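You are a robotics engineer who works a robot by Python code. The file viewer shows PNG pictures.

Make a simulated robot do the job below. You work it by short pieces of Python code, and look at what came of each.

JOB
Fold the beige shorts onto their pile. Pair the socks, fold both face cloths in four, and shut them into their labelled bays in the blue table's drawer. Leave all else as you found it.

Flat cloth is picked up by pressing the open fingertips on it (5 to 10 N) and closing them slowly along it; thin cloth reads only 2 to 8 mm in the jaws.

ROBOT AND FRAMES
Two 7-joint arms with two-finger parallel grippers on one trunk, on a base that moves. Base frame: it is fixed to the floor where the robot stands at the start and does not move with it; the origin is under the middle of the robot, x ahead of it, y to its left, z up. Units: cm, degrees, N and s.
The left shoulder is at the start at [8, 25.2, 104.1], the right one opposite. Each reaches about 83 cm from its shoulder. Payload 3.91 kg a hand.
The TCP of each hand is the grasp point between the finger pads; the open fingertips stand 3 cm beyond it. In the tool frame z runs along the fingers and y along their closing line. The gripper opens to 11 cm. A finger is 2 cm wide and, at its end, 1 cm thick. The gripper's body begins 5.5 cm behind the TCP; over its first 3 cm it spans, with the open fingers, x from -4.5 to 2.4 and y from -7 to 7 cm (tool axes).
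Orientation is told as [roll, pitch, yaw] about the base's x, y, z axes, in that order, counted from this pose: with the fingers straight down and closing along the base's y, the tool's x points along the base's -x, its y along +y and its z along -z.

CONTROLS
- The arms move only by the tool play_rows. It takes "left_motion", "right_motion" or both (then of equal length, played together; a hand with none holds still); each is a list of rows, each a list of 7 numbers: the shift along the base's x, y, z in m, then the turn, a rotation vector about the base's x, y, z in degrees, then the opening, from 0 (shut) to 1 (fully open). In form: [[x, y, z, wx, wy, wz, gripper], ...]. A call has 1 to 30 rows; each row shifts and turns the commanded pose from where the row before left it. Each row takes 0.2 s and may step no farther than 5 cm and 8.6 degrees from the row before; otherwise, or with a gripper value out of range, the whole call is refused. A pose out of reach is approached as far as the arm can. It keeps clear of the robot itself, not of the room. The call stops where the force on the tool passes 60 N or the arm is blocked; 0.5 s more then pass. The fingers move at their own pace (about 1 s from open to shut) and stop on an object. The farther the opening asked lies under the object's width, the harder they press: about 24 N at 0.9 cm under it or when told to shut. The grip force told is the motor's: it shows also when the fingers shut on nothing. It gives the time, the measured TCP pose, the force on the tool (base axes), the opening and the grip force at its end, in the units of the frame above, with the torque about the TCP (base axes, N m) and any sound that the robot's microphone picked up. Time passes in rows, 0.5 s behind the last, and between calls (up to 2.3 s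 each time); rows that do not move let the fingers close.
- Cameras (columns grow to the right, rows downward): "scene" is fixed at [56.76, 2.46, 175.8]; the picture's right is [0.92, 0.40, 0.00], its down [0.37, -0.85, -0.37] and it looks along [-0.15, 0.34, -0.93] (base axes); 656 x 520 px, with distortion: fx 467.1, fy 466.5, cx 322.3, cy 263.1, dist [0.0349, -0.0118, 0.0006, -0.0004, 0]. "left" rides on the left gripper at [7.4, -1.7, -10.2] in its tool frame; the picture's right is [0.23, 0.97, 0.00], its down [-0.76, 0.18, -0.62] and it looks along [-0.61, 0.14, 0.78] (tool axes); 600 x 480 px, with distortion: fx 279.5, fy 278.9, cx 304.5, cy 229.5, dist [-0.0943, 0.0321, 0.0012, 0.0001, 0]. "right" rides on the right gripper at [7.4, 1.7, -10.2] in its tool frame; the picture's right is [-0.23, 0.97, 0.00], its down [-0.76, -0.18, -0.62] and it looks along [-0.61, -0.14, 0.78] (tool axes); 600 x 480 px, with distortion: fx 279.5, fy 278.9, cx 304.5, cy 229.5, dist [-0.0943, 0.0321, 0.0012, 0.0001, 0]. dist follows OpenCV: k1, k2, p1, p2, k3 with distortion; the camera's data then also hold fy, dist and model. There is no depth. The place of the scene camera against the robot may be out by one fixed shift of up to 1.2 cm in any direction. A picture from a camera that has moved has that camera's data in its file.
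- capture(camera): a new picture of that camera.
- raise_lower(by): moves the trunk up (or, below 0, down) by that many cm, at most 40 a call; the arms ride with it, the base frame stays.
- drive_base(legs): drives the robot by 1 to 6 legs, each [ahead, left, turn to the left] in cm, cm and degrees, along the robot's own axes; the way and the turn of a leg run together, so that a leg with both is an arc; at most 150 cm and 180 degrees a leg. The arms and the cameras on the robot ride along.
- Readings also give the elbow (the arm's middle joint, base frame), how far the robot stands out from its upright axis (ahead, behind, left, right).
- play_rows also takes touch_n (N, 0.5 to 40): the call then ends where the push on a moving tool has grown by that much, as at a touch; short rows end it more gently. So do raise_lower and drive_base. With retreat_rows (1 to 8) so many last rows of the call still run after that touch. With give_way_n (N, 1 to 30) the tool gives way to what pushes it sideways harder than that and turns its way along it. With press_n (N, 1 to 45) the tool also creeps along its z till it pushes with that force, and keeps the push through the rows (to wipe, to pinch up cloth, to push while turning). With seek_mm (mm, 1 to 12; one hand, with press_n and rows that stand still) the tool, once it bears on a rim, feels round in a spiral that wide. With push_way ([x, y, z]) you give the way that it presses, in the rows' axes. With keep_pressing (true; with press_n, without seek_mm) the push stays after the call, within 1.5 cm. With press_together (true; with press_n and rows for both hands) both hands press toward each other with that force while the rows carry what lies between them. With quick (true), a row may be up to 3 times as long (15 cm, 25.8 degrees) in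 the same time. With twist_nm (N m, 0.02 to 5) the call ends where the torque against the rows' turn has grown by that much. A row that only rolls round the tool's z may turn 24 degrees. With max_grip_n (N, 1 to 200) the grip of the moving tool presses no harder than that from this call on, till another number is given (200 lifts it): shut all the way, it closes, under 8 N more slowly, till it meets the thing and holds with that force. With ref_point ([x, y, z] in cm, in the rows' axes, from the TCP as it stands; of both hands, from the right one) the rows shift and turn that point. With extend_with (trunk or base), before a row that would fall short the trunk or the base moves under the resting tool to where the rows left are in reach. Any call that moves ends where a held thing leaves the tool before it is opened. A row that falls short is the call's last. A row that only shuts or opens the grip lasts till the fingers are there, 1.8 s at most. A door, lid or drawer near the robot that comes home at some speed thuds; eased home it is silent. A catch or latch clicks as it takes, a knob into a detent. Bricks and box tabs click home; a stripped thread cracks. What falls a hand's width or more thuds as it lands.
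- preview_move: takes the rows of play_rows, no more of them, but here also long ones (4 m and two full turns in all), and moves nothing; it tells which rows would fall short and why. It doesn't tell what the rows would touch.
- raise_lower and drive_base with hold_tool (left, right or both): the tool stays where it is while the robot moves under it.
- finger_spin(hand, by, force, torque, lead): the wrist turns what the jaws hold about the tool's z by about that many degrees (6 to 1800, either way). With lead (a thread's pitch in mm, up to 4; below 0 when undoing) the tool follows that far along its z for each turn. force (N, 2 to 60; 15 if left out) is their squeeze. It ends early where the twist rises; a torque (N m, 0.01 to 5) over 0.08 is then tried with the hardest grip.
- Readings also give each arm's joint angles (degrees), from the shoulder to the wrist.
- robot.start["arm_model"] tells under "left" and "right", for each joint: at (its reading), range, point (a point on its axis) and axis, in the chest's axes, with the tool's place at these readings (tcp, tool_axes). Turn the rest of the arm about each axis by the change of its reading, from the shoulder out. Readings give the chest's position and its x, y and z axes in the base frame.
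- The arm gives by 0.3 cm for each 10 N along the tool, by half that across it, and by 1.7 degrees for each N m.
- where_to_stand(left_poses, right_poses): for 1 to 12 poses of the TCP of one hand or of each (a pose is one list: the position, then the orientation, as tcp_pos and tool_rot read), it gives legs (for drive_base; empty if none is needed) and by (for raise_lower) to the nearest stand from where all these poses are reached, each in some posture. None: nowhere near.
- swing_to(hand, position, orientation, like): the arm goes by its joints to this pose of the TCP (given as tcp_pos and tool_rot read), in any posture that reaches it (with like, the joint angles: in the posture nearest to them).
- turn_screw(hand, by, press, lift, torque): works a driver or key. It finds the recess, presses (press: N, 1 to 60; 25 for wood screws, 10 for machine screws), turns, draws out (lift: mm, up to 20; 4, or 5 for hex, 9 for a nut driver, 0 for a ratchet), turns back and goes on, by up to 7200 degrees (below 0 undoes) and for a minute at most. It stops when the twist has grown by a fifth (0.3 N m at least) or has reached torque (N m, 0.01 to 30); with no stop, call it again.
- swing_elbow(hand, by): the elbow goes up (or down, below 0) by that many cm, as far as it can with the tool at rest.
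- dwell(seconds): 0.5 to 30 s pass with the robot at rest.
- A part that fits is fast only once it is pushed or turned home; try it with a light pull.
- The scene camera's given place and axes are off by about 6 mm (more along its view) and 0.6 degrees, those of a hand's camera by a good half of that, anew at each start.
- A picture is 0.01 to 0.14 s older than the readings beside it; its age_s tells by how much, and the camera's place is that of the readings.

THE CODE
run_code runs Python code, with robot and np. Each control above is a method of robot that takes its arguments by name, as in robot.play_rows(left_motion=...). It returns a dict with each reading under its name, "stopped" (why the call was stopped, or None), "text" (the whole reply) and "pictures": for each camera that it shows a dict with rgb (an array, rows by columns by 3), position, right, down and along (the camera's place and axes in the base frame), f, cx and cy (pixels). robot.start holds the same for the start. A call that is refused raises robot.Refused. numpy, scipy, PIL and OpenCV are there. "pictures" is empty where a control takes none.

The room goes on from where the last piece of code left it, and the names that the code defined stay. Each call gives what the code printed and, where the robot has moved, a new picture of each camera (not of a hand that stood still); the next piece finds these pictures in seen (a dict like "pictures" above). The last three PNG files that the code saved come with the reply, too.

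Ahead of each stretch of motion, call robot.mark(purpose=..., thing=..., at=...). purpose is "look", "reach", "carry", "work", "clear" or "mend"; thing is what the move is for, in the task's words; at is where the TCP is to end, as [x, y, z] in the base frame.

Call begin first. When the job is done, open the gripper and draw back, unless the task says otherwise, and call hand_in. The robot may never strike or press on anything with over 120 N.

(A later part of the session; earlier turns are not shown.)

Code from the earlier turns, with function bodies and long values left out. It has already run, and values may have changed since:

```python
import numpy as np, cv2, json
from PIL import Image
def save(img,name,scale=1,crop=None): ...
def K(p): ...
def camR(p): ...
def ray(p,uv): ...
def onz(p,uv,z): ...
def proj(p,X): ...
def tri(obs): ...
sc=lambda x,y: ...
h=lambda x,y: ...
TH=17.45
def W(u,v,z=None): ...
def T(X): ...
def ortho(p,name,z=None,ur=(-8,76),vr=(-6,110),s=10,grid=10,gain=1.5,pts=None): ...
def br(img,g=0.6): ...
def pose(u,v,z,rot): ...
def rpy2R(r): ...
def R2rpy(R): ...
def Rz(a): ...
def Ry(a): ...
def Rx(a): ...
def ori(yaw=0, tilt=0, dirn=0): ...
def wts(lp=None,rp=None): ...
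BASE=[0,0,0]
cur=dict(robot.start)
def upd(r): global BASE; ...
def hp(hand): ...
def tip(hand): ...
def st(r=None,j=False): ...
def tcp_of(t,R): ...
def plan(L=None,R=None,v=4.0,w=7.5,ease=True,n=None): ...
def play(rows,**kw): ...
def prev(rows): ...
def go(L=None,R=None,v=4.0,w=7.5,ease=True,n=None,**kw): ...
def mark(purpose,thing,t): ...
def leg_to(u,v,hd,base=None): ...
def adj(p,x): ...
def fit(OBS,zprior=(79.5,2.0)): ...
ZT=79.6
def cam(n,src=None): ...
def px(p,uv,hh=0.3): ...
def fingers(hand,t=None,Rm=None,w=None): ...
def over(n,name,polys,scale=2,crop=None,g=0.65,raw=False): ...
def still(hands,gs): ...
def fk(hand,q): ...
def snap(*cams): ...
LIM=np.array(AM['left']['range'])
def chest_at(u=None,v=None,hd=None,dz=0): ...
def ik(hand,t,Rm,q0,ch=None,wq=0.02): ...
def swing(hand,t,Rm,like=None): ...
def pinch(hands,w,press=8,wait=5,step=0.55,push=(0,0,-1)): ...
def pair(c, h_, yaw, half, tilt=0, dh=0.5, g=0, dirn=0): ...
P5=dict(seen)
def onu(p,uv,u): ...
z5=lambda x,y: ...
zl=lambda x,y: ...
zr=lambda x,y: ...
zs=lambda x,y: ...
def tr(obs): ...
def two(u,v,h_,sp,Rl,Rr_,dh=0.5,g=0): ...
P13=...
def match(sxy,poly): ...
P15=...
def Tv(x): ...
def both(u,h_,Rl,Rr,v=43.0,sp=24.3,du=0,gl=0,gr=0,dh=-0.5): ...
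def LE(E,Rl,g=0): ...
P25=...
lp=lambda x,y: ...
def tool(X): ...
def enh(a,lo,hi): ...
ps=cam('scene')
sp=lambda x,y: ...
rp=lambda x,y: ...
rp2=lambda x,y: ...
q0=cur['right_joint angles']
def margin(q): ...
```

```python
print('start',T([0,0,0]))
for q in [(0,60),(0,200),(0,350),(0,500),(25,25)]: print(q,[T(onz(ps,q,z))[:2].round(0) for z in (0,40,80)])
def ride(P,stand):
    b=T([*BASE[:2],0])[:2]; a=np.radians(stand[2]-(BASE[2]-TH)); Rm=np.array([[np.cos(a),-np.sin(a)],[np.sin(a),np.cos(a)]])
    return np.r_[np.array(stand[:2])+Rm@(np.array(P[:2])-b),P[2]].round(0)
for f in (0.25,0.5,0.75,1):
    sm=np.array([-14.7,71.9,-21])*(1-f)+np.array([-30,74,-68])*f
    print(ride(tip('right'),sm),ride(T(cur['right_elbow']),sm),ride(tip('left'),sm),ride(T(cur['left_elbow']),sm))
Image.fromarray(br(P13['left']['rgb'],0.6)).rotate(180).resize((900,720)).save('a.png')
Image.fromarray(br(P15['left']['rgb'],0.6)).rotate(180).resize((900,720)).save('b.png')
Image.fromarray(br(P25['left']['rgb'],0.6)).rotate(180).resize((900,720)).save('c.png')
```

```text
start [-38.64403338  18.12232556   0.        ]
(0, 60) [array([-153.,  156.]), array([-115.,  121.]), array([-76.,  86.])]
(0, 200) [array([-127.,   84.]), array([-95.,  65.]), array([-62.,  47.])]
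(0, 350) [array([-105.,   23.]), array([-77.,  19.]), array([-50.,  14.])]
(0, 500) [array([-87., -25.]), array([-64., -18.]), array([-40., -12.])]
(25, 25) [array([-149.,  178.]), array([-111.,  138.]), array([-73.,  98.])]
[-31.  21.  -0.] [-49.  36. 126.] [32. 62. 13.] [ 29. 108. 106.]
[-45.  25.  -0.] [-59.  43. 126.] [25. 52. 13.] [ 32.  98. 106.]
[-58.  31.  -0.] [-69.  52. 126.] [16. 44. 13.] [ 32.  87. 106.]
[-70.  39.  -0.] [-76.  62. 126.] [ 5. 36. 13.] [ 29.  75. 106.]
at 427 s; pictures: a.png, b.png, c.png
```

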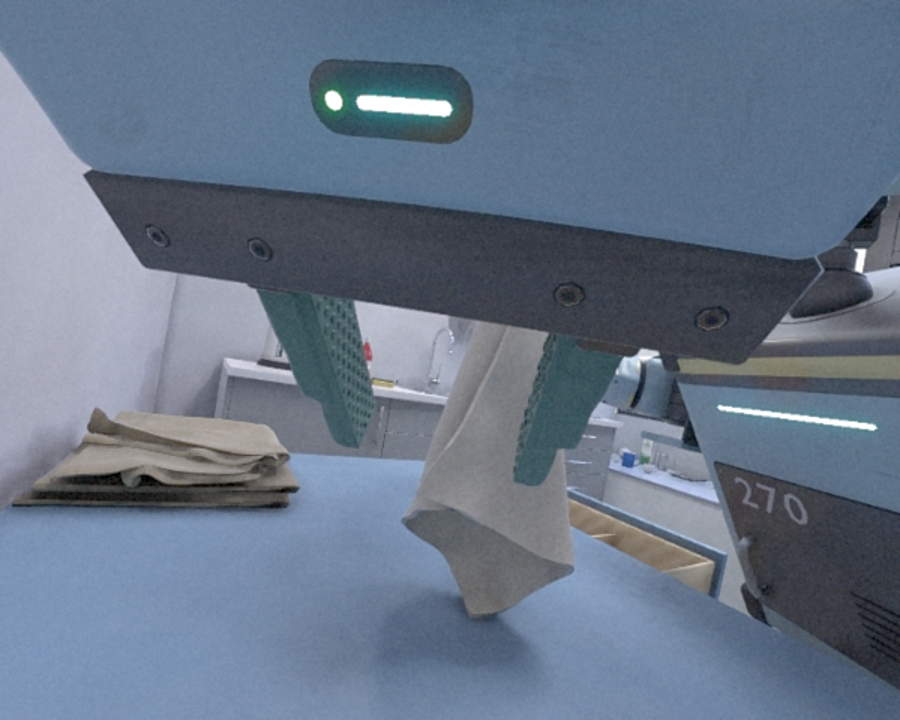

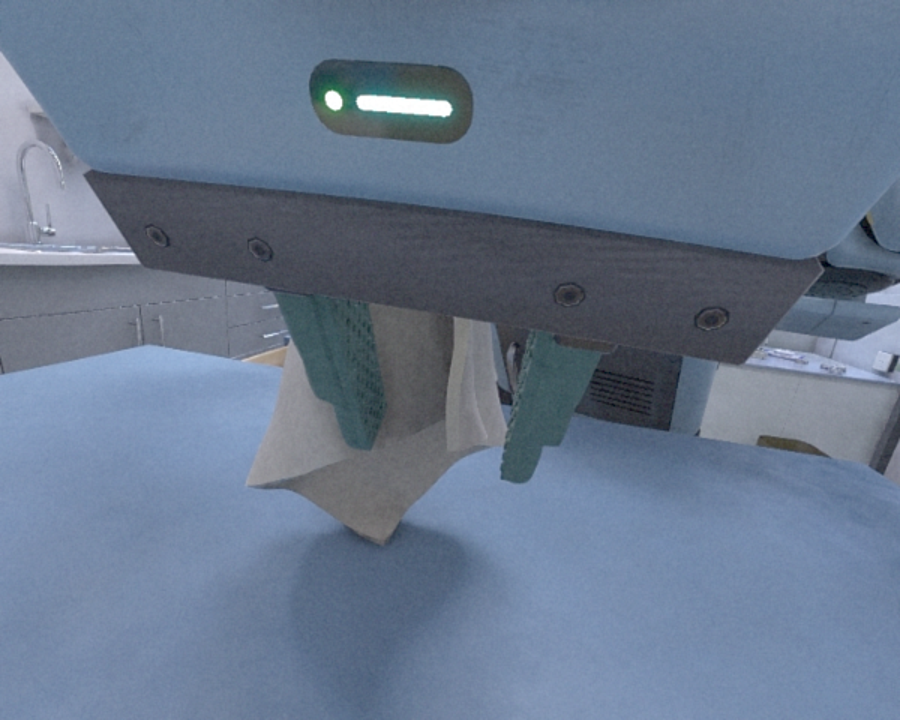

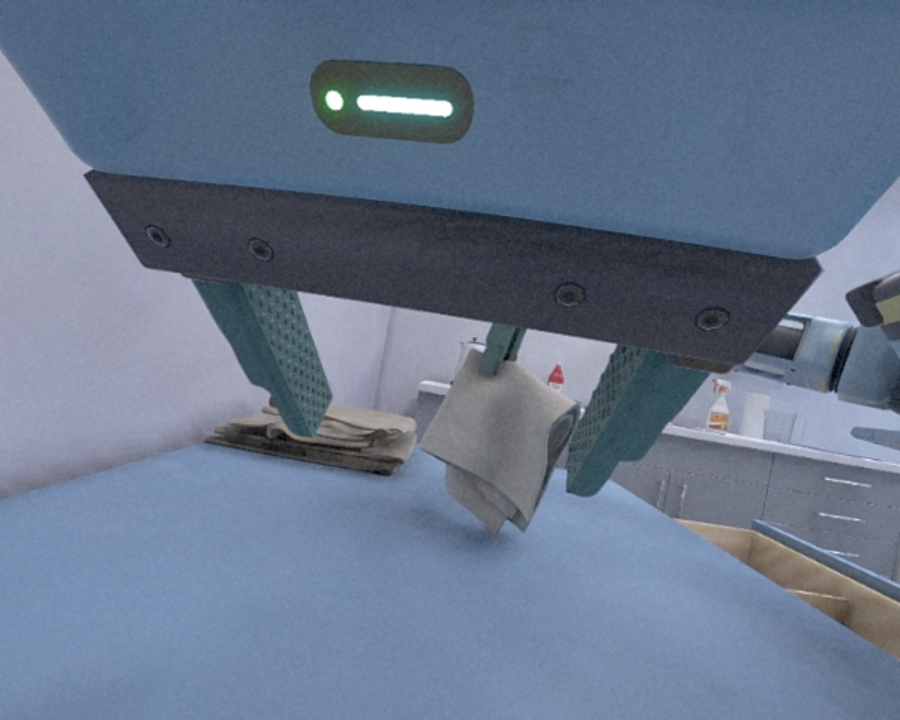

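```python
mark('reach','drawer front',(-34,26,-6))
r=upd(robot.drive_base(legs=[leg_to(-30,74,-68)])); st(r,True)
Rw=ori(-100,58,-12)
wp=[((-52,31,0),ori(-115,40,-25),0),((-39,27,-4.5),ori(-102,56,-14),0),((-35,26.3,-5.8),Rw,0)]
rows=plan(R=wp,v=[4.0,3.5,1.8]); p=prev(rows)
p=prev(plan(R=wp+[((-10,26.3,-6.3),Rw,0),((2,26.3,-6.3),ori(-100,64,-12),0)],v=4))
```

```text
left tip [ 5.95 36.13 13.02] rot [-0.3, -52.1, -126.4] F [0.2, -0.1, 0.1] w 9.05 gf 0.0 elb [ 30.  76. 106.] [130.5, 71.7, -94.6, 118.1, 125.8, -47.9, -43.2]
right tip [-69.01  37.84  -0.08] rot [17.9, -0.3, -119.1] F [0.8, 0.8, -0.5] w 0.0 gf 17.4 elb [-76.  61. 126.] [66.1, 144.6, -87.6, 140.8, -58.4, 19.8, -139.2]
base [-30.   73.7] -67.05 chest [-4.47, 50.63, 105.26] t 429.4
preview 13 rows: right hand would fall short: row 4 (row 4: joint 4 at its end (1 is at the shoulder); short by 2.5 cm and 4.0 degrees; another posture of the arm reaches the last pose; with extend_with the robot looks for a place from which the rows are in reach)
preview 20 rows: every row is in reach
at 429 s; pictures: scene, right, left
```

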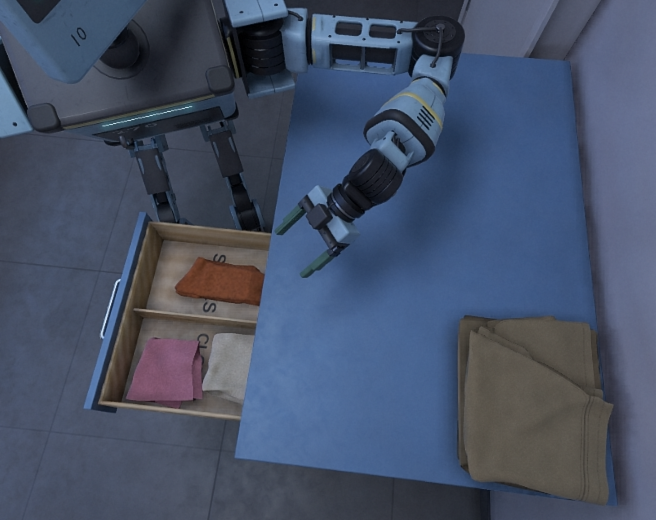

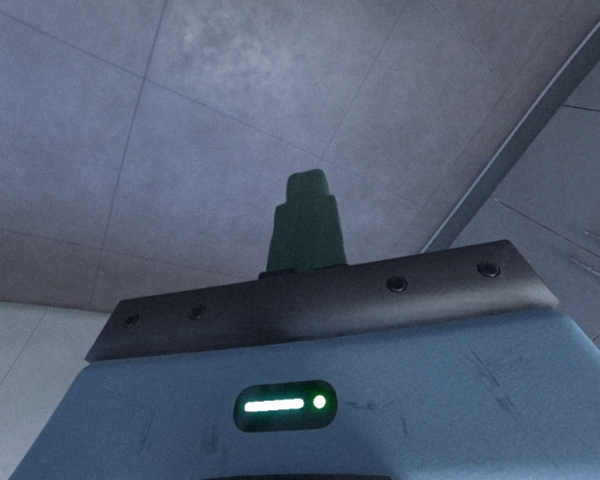

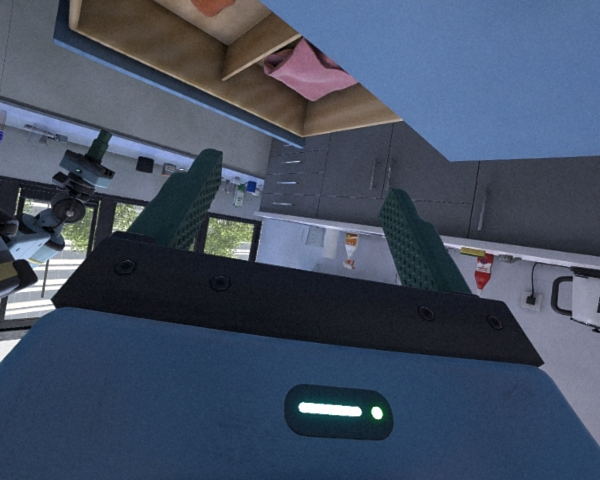

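```python
wp=[((-58,25,-1),ori(-122,28,-32),0),((-44,24.5,-3.5),ori(-106,48,-18),0),((-35,26.3,-5.6),Rw,0)]
rows=plan(R=wp,v=[4.2,4.0,2.6]); p=prev(rows)
p2=prev(plan(R=wp+[((-10,26.3,-6.1),Rw,0),((2,26.3,-6.1),ori(-100,64,-12),0)],v=4))
if 'every row' in p['text'] and 'every row' in p2['text']:
    r=play(rows); st(r,True)
    snap('right','scene','left')
    Image.fromarray(br(seen['right']['rgb'],0.8)).resize((900,720),Image.LANCZOS).save('a.png')
    print(prev(plan(R=[((-10,26.3,-6.1),Rw,0),((2.2,26.3,-6.1),ori(-100,64,-12),0)],v=2))['text'])
```

```text
preview 13 rows: every row is in reach
preview 21 rows: every row is in reach
left tip [ 5.95 36.12 13.  ] rot [-0.3, -52.1, -126.4] F [0.4, -0.1, 0.1] w 9.05 gf 0.0 elb [ 30.  76. 106.] [130.5, 71.7, -94.6, 118.1, 125.8, -47.9, -43.2]
right tip [-34.99  26.28  -5.56] rot [57.9, -1.6, -83.5] F [-0.9, 0.7, -0.4] w 0.0 gf 17.3 elb [-79.  41.  99.] [47.3, 83.2, -50.3, 130.6, -98.0, 11.2, -116.5]
base [-30.   73.7] -67.05 chest [-4.45, 50.64, 105.26] t 432.4
preview 21 rows: every row is in reach
every row is in reach
at 432 s; pictures: scene, right, a.png
```

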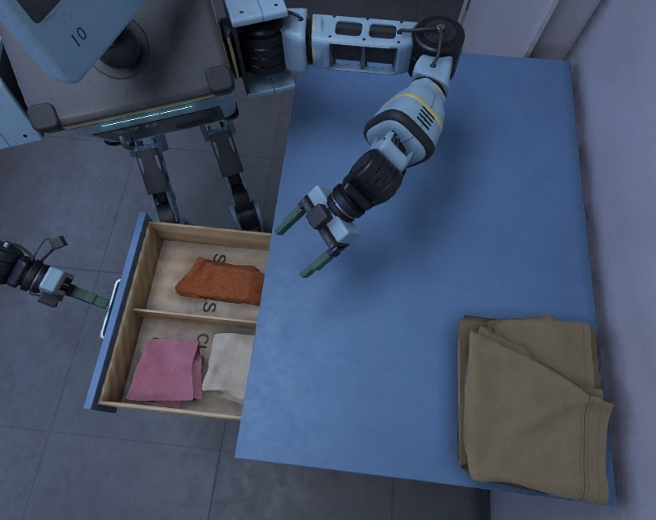

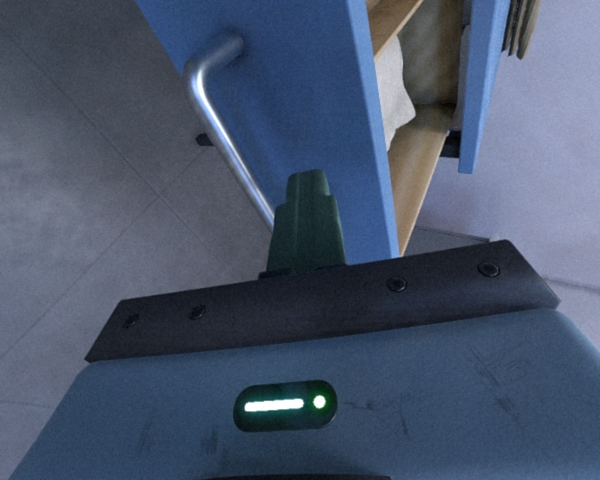

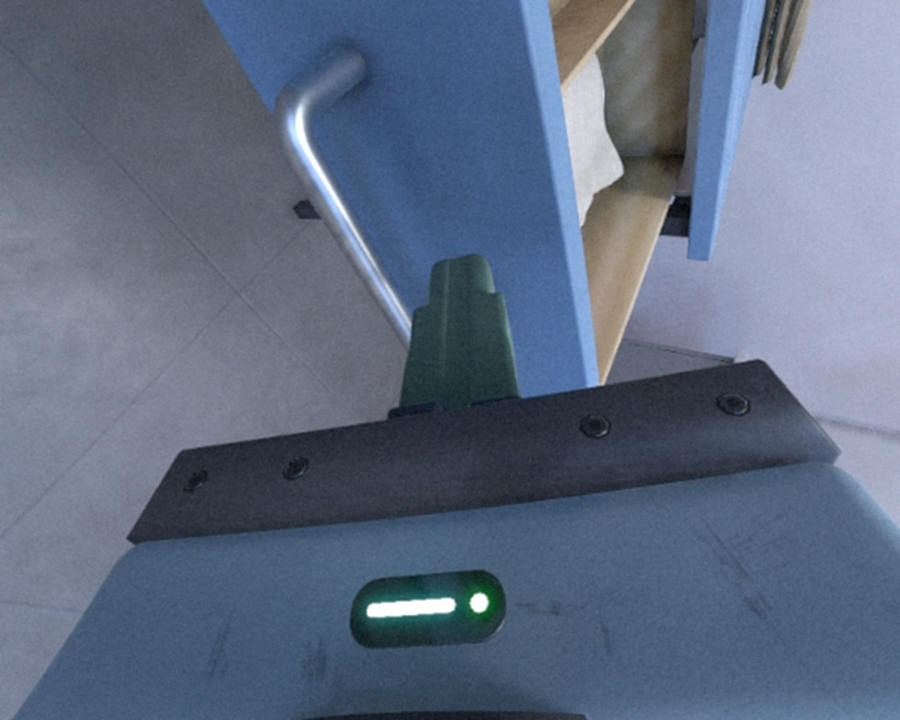

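```python
mark('work','drawer (push shut)',(2,26.3,-6.2))
Rw2=ori(-100,64,-12)
rows=plan(R=[((-32,26.3,-6.1),Rw,0),((-28,26.3,-6.2),Rw,0),((-8,26.3,-6.2),Rw2,0),((-1.5,26.3,-6.2),Rw2,0)],v=[0.9,1.4,2.2,1.4])
p=prev(rows)
r=play(rows); st(r,True)
print(r['text'][-300:])
if not r.get('stopped') and abs(cur['right_ft_force'][0])<15:
    rows=plan(R=[((3.2,26.3,-6.2),Rw2,0)],v=0.35,ease=False)
    r=play(rows,touch_n=10); st(r,True)
snap('right','scene','left')
Image.fromarray(br(seen['right']['rgb'],0.7)).resize((1200,960),Image.LANCZOS).save('a.png')
```

```text
preview 22 rows: every row is in reach
left tip [ 5.91 36.12 13.02] rot [-0.3, -52.1, -126.4] F [0.4, -0.1, 0.1] w 9.05 gf 0.0 elb [ 30.  76. 106.] [130.5, 71.7, -94.6, 118.1, 125.8, -47.9, -43.2]
right tip [-1.82 26.25 -6.31] rot [63.7, -1.6, -83.8] F [-8.3, -0.8, -1.3] w 0.0 gf 17.3 elb [-50.  38.  77.] [62.3, 16.8, -51.8, 103.2, -147.6, 43.1, -90.1]
base [-30.   73.7] -67.05 chest [-4.5, 50.63, 105.26] t 437.2
 tool's z of: [110.0, -130.0]
trunk travel left (down, up): [-30.3, 21.1]
robot x, y, heading: [-8.4, 55.58, -49.6]
stands out: [55.0, 32.0, 63.0, 40.0]
chest position: [-4.5, 50.63, 105.26]
chest axes: [[0.5389, -0.6371, -0.5512], [0.7637, 0.6456, 0.0005], [0.3555, -0.4212, 0.8344]]
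stops so far: 1
STOPPED: stopped in row 12 (right hand): the force on the tool changed by as much as was asked; the commanded pose now lies on the row's line, as far along as the tool got
left tip [ 5.92 36.14 13.02] rot [-0.3, -52.1, -126.4] F [0.5, -0.2, 0.2] w 9.05 gf 0.0 elb [ 30.  76. 105.] [130.5, 71.7, -94.6, 118.1, 125.8, -47.9, -43.2]
right tip [ 1.32 26.3  -6.29] rot [63.6, -1.8, -83.9] F [-7.1, 0.4, -0.8] w 0.0 gf 17.8 elb [-47.  38.  77.] [64.3, 11.8, -52.7, 98.0, -149.6, 43.2, -89.8]
base [-30.   73.7] -67.05 chest [-4.5, 50.63, 105.26] t 440.1
at 440 s; pictures: scene, right, a.png
```

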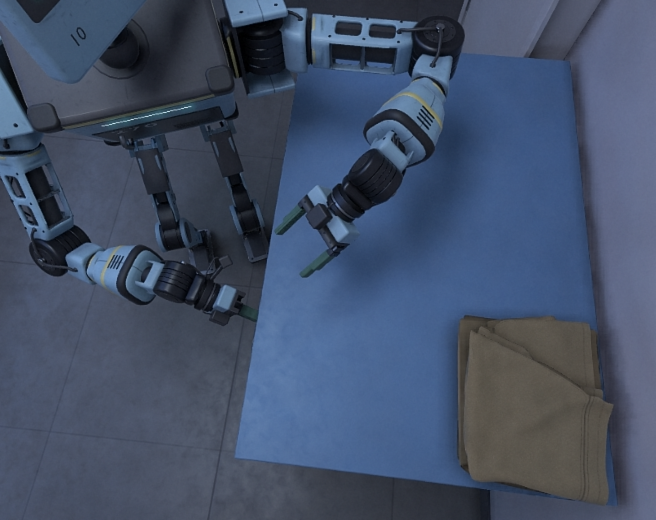

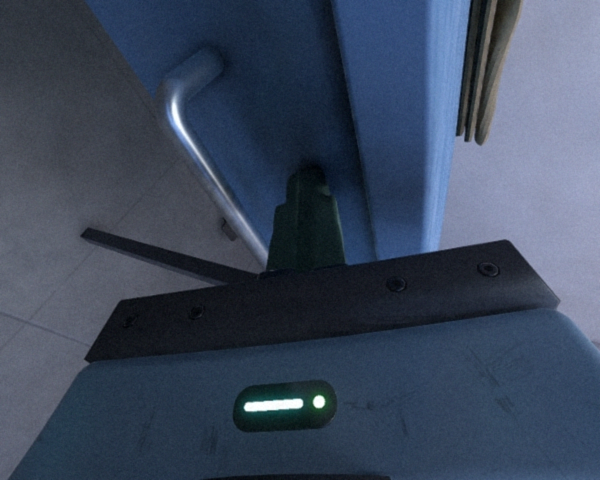

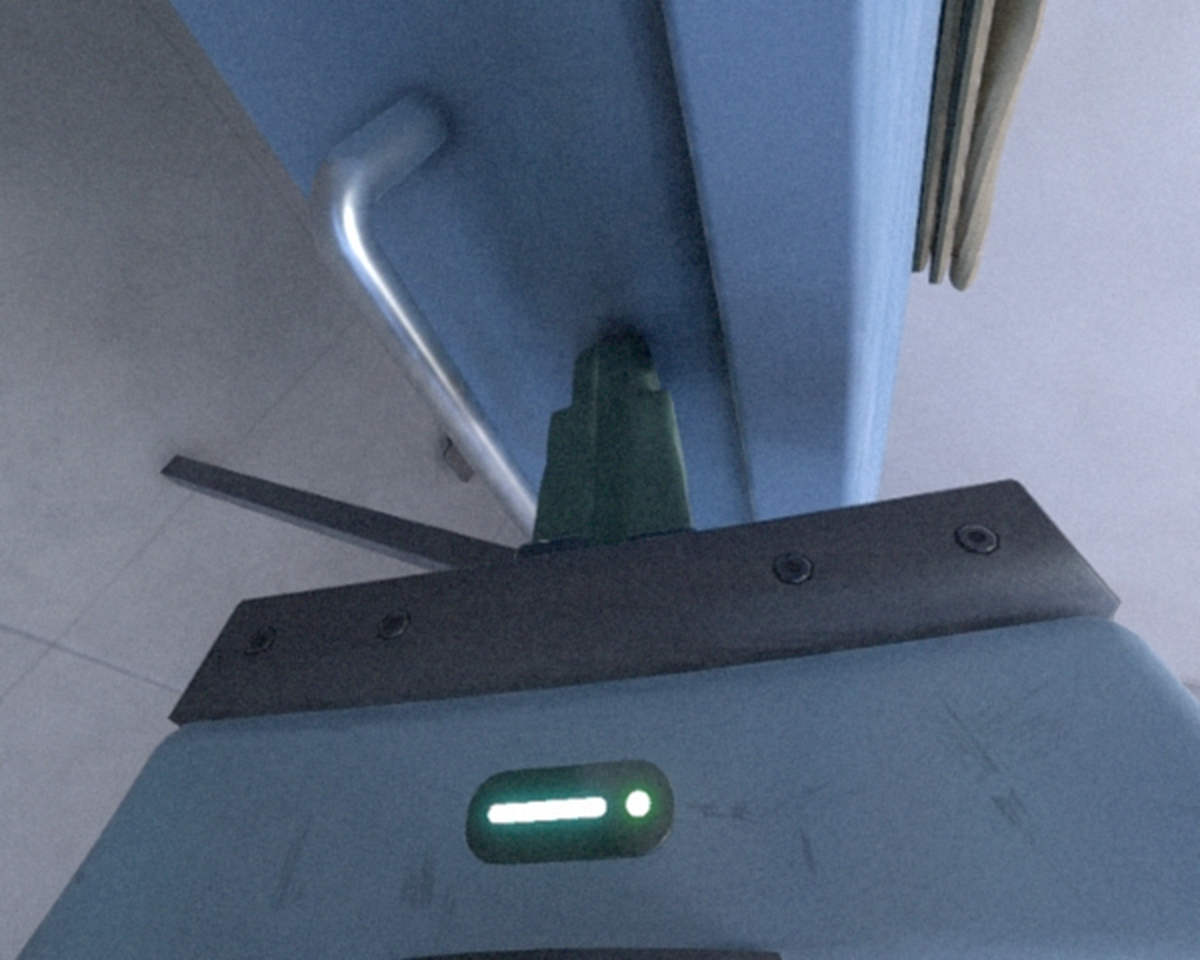

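```python
print(r['text'][:900])
pr=cam('right')
for q in [(176,112),(200,162),(232,215),(258,255)]: print([px(pr,q,hh) for hh in (-9.5,-9.05,-8.5)])
for nm in ['P%d'%i for i in range(9)]:
    P=globals().get(nm)
    try: print(nm,{k:(T(v['position'])-[0,0,ZT]).round(0).tolist() for k,v in P.items() if k!='scene'})
    except Exception as e: print(nm,type(P),e)
save(br(seen['scene']['rgb'],0.7),'a.png',6,(200,230,300,400))
save(br(robot.start['pictures']['scene']['rgb'],0.7),'b.png',6,(200,230,300,400))
```

```text
clock: 440.1
left_tcp_pos: [38.53, 32.45, 94.46]
left_tool_rot: [-0.3, -52.1, -126.4]
left_ft_force: [0.5, -0.2, 0.2]
left_moment: [0.01, 0.08, -0.01]
left_grip_width: 9.05
left_grasp_force: 0.0
left_joint angles: [130.5, 71.7, -94.6, 118.1, 125.8, -47.9, -43.2]
left_elbow: [47.79, 75.4, 105.49]
right_tcp_pos: [33.0, 19.54, 74.64]
right_tool_rot: [63.6, -1.8, -83.9]
right_ft_force: [-7.1, 0.4, -0.8]
right_moment: [-0.06, -0.05, -0.09]
right_grip_width: 0.0
right_grasp_force: 17.8
right_joint angles: [64.3, 11.8, -52.7, 98.0, -149.6, 43.2, -89.8]
right_elbow: [-14.0, 16.1, 76.71]
right joints allow a turn about the tool's z of: [90.0, -130.0]
trunk travel left (down, up): [-30.3, 21.1]
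robot x, y, heading: [-8.38, 55.59, -49.6]
stands out: [56.0, 32.0, 63.0, 36.0]
chest position: [-4.5, 50.63, 105.26]
chest axes: [[0.5392, -0.6369, -0.5511], [0.7635, 0.6459, 0.0005], [0.3556, -0.421, 0.83
[array([-0.8, 32.3]), array([-1.1, 32.5]), array([-1.5, 32.7])]
[array([-1.2, 30. ]), array([-1.5, 30.3]), array([-1.9, 30.6])]
[array([-1.4, 26.6]), array([-1.7, 27.1]), array([-2.1, 27.6])]
[array([-1.6, 23. ]), array([-1.9, 23.6]), array([-2.2, 24.3])]
P0 {'right': [-14.0, 16.0, 35.0], 'left': [2.0, 46.0, 24.0]}
P1 {'right': [9.0, 82.0, 35.0], 'left': [15.0, 115.0, 24.0]}
P2 {'right': [24.0, 7.0, 14.0], 'left': [2.0, 25.0, 17.0]}
P3 {'right': [23.0, 27.0, 11.0], 'left': [1.0, 46.0, 14.0]}
P4 {'right': [13.0, 14.0, 22.0], 'left': [-5.0, 44.0, 25.0]}
P5 {'right': [-17.0, 35.0, -0.0], 'left': [1.0, 55.0, 25.0]}
P6 {'right': [-46.0, 30.0, 26.0], 'left': [-3.0, 49.0, 27.0]}
P7 {'right': [15.0, 32.0, 21.0], 'left': [29.0, 62.0, 24.0]}
P8 {'right': [23.0, 46.0, 41.0], 'left': [33.0, 75.0, 39.0]}
at 440 s; pictures: a.png, b.png
```

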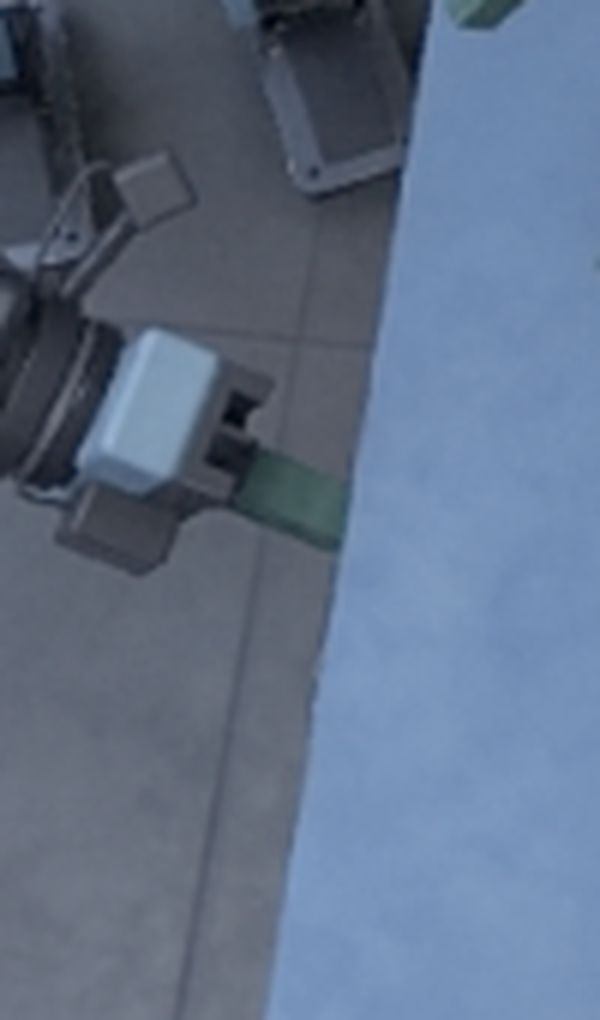

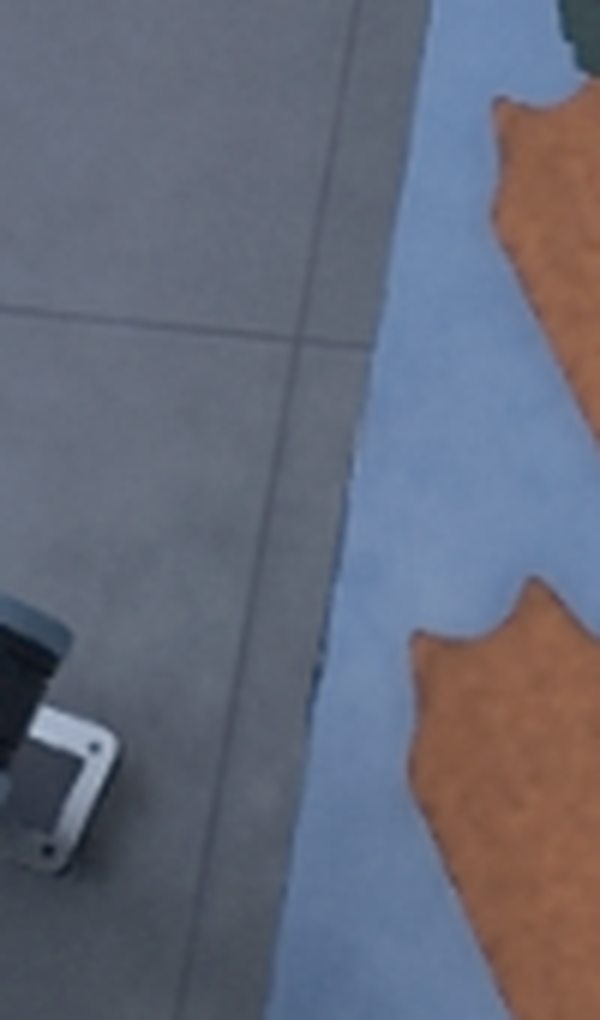

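```python
a=ortho(cam('right',P5),None,z=ZT-8.8,ur=(-6,6),vr=(16,38),s=40,grid=2,gain=1.6)
b=ortho(cam('right'),None,z=ZT-8.8,ur=(-6,6),vr=(16,38),s=40,grid=2,gain=1.6)
Image.fromarray(np.hstack([a,b])).save('a.png')
# front panel plane view: lower edge of the panel
a=ortho(cam('right',P5),None,z=ZT-14.8,ur=(-4,10),vr=(20,42),s=34,grid=2,gain=2.0)
b=ortho(cam('right'),None,z=ZT-14.8,ur=(-4,10),vr=(20,42),s=34,grid=2,gain=2.0)
Image.fromarray(np.hstack([a,b])).save('b.png')
print((T(P5['right']['position'])-[0,0,ZT]).round(1),(T(seen['right']['position'])-[0,0,ZT]).round(1))
```

```text
[-16.9  34.7  -0.1] [-7.9 35.9  0.7]
at 440 s; pictures: a.png, b.png
```

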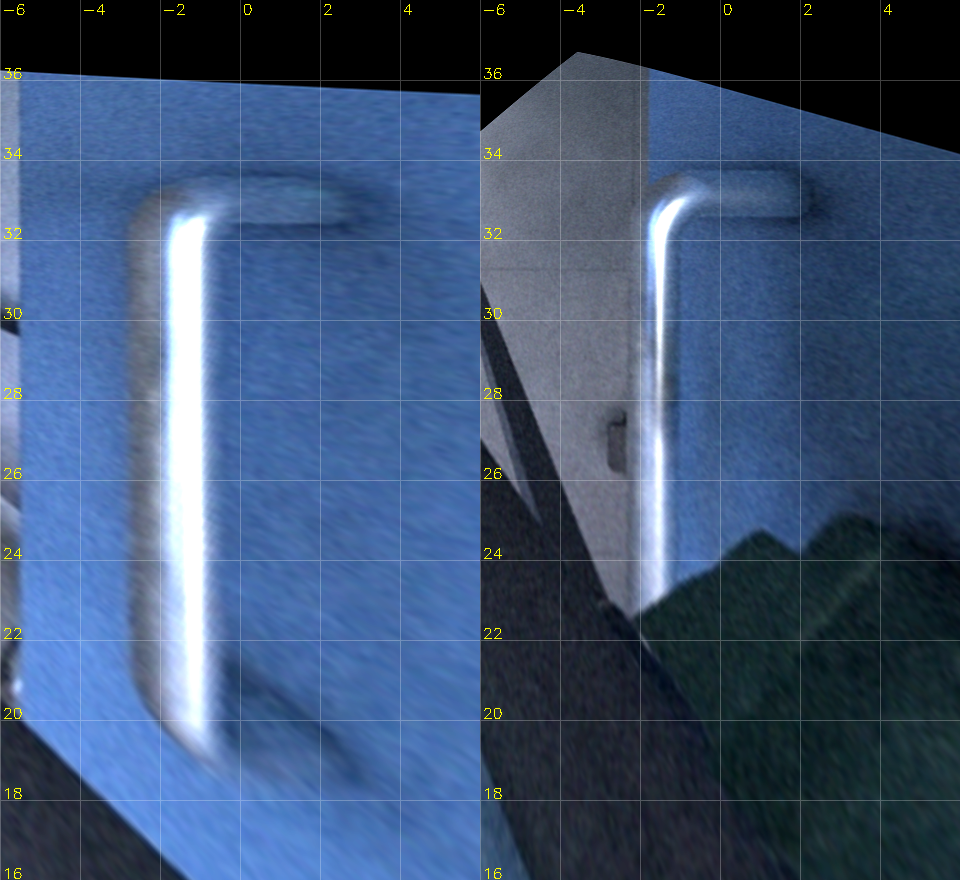

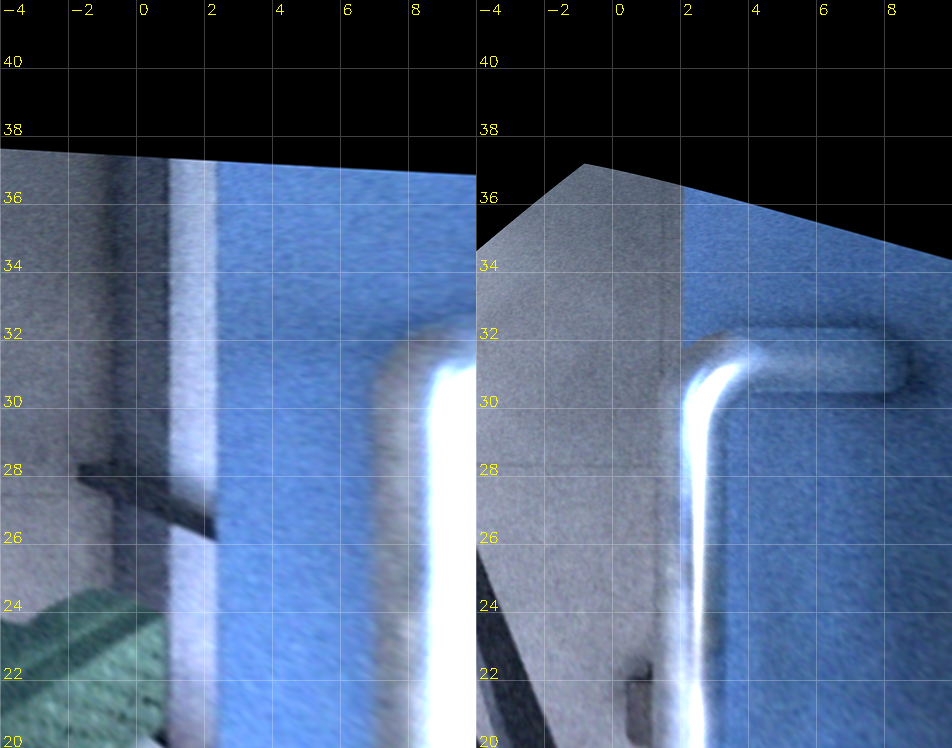

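```python
wp=[((-5,26.5,-5.2),Rw2,0),((-14,27.5,-1),ori(-100,55,-14),5),((-24,28,5),ori(-100,38,-20),9)]
rows=plan(R=wp,v=[2.5,3.5,3.5]); p=prev(rows)
if 'every row' in p['text']:
    mark('clear','drawer',wp[-1][0])
    r=play(rows); st(r,True)
    snap('right','scene','left')
    save(br(seen['scene']['rgb'],0.75),'a.png',2)
    Image.fromarray(br(seen['right']['rgb'],0.75)).resize((900,720),Image.LANCZOS).save('b.png')
    save(br(robot.start['pictures']['scene']['rgb'],0.75),'c.png',2)
```

```text
preview 11 rows: every row is in reach
left tip [ 5.95 36.13 12.99] rot [-0.3, -52.1, -126.4] F [0.4, 0.0, 0.1] w 9.05 gf 0.0 elb [ 30.  76. 106.] [130.5, 71.7, -94.6, 118.1, 125.8, -47.9, -43.2]
right tip [-23.87  27.98   5.23] rot [38.3, -6.3, -84.2] F [0.2, 0.9, -0.7] w 8.97 gf 0.2 elb [-64.  31.  87.] [74.4, 44.9, -39.8, 140.2, -122.2, 86.0, -75.8]
base [-30.   73.7] -67.05 chest [-4.45, 50.64, 105.25] t 442.7
at 443 s; pictures: scene, right, a.png, b.png, c.png
```

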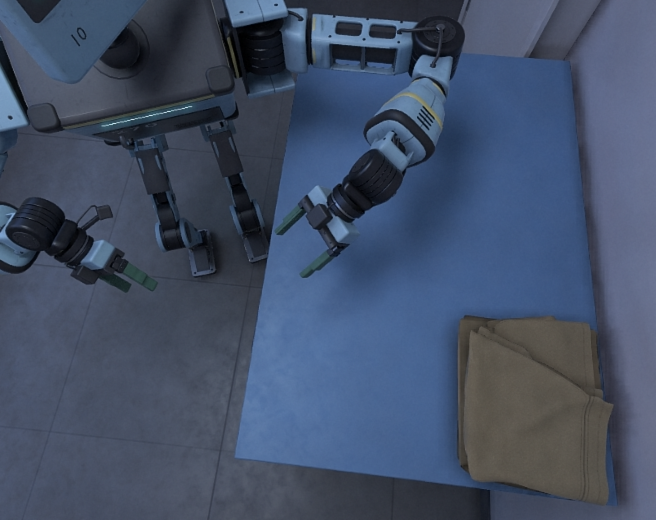

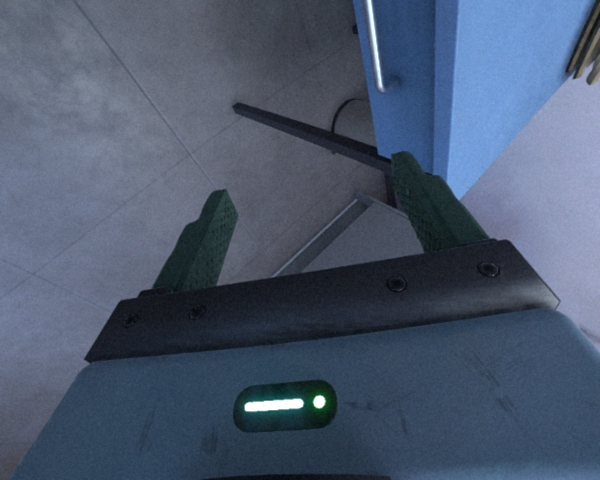

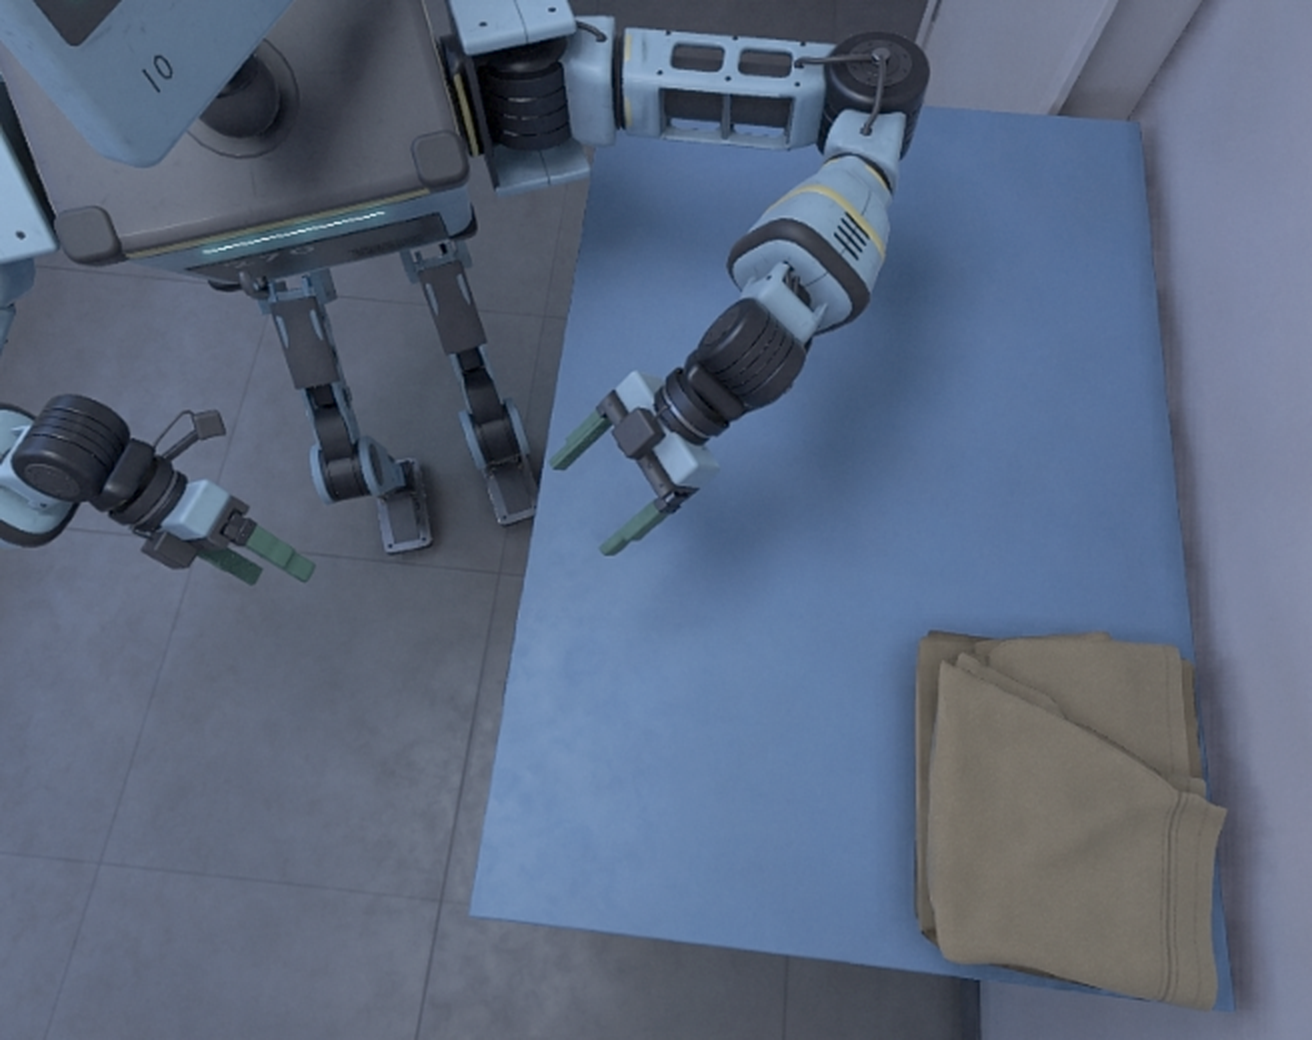

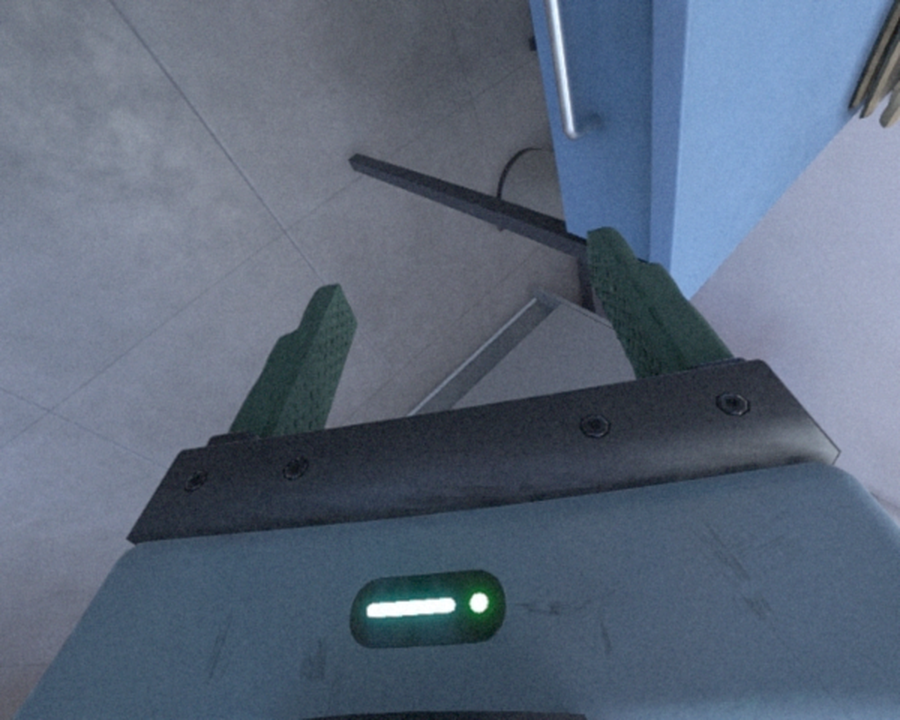

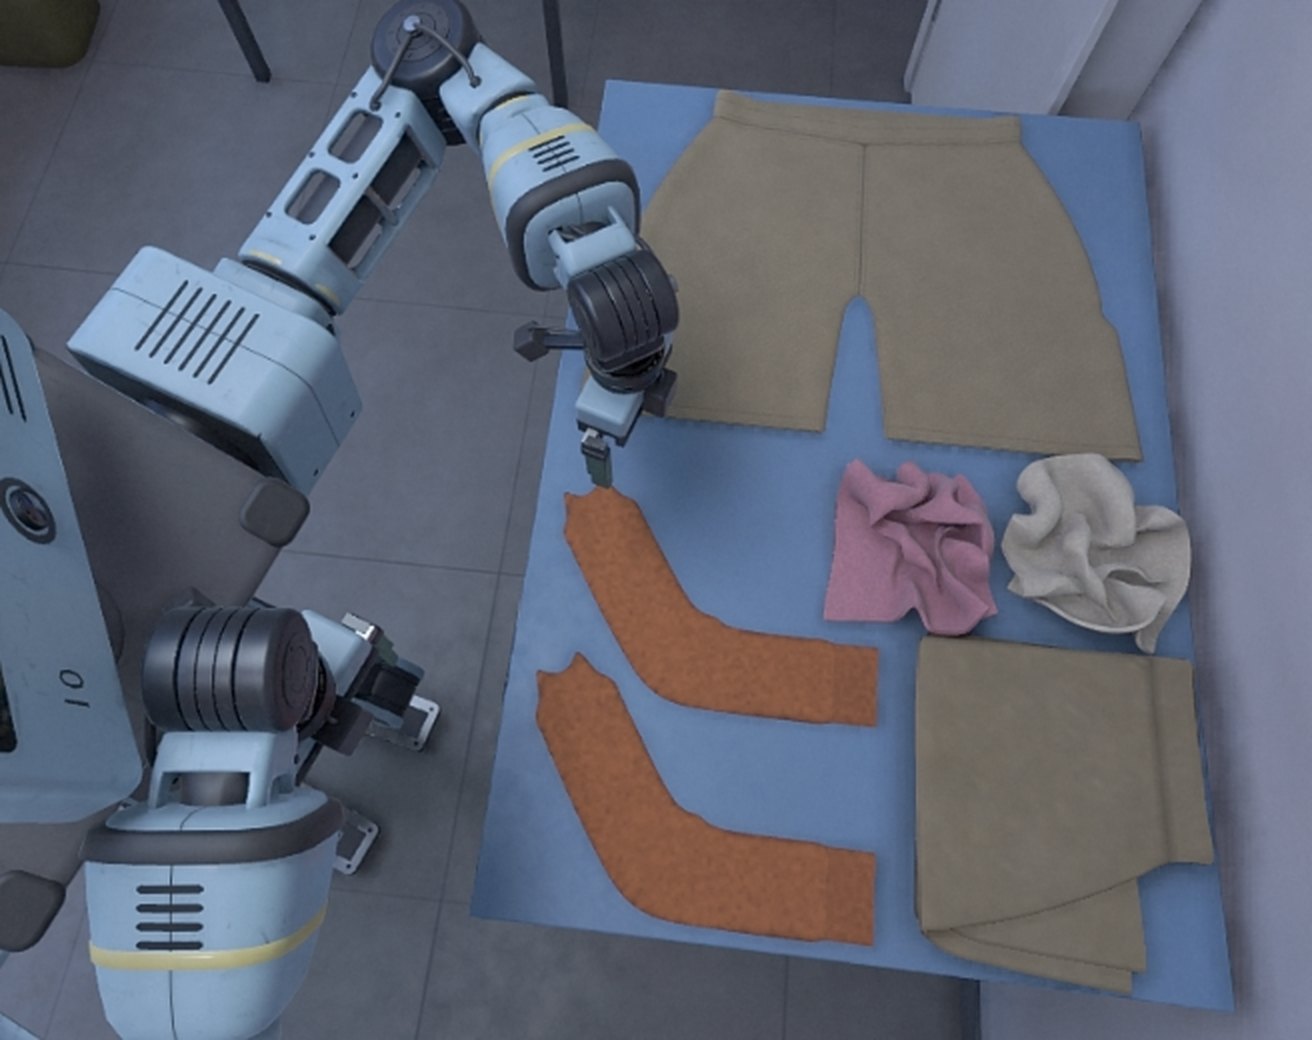

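Request:
hand_in()

```text
Handed in.
```

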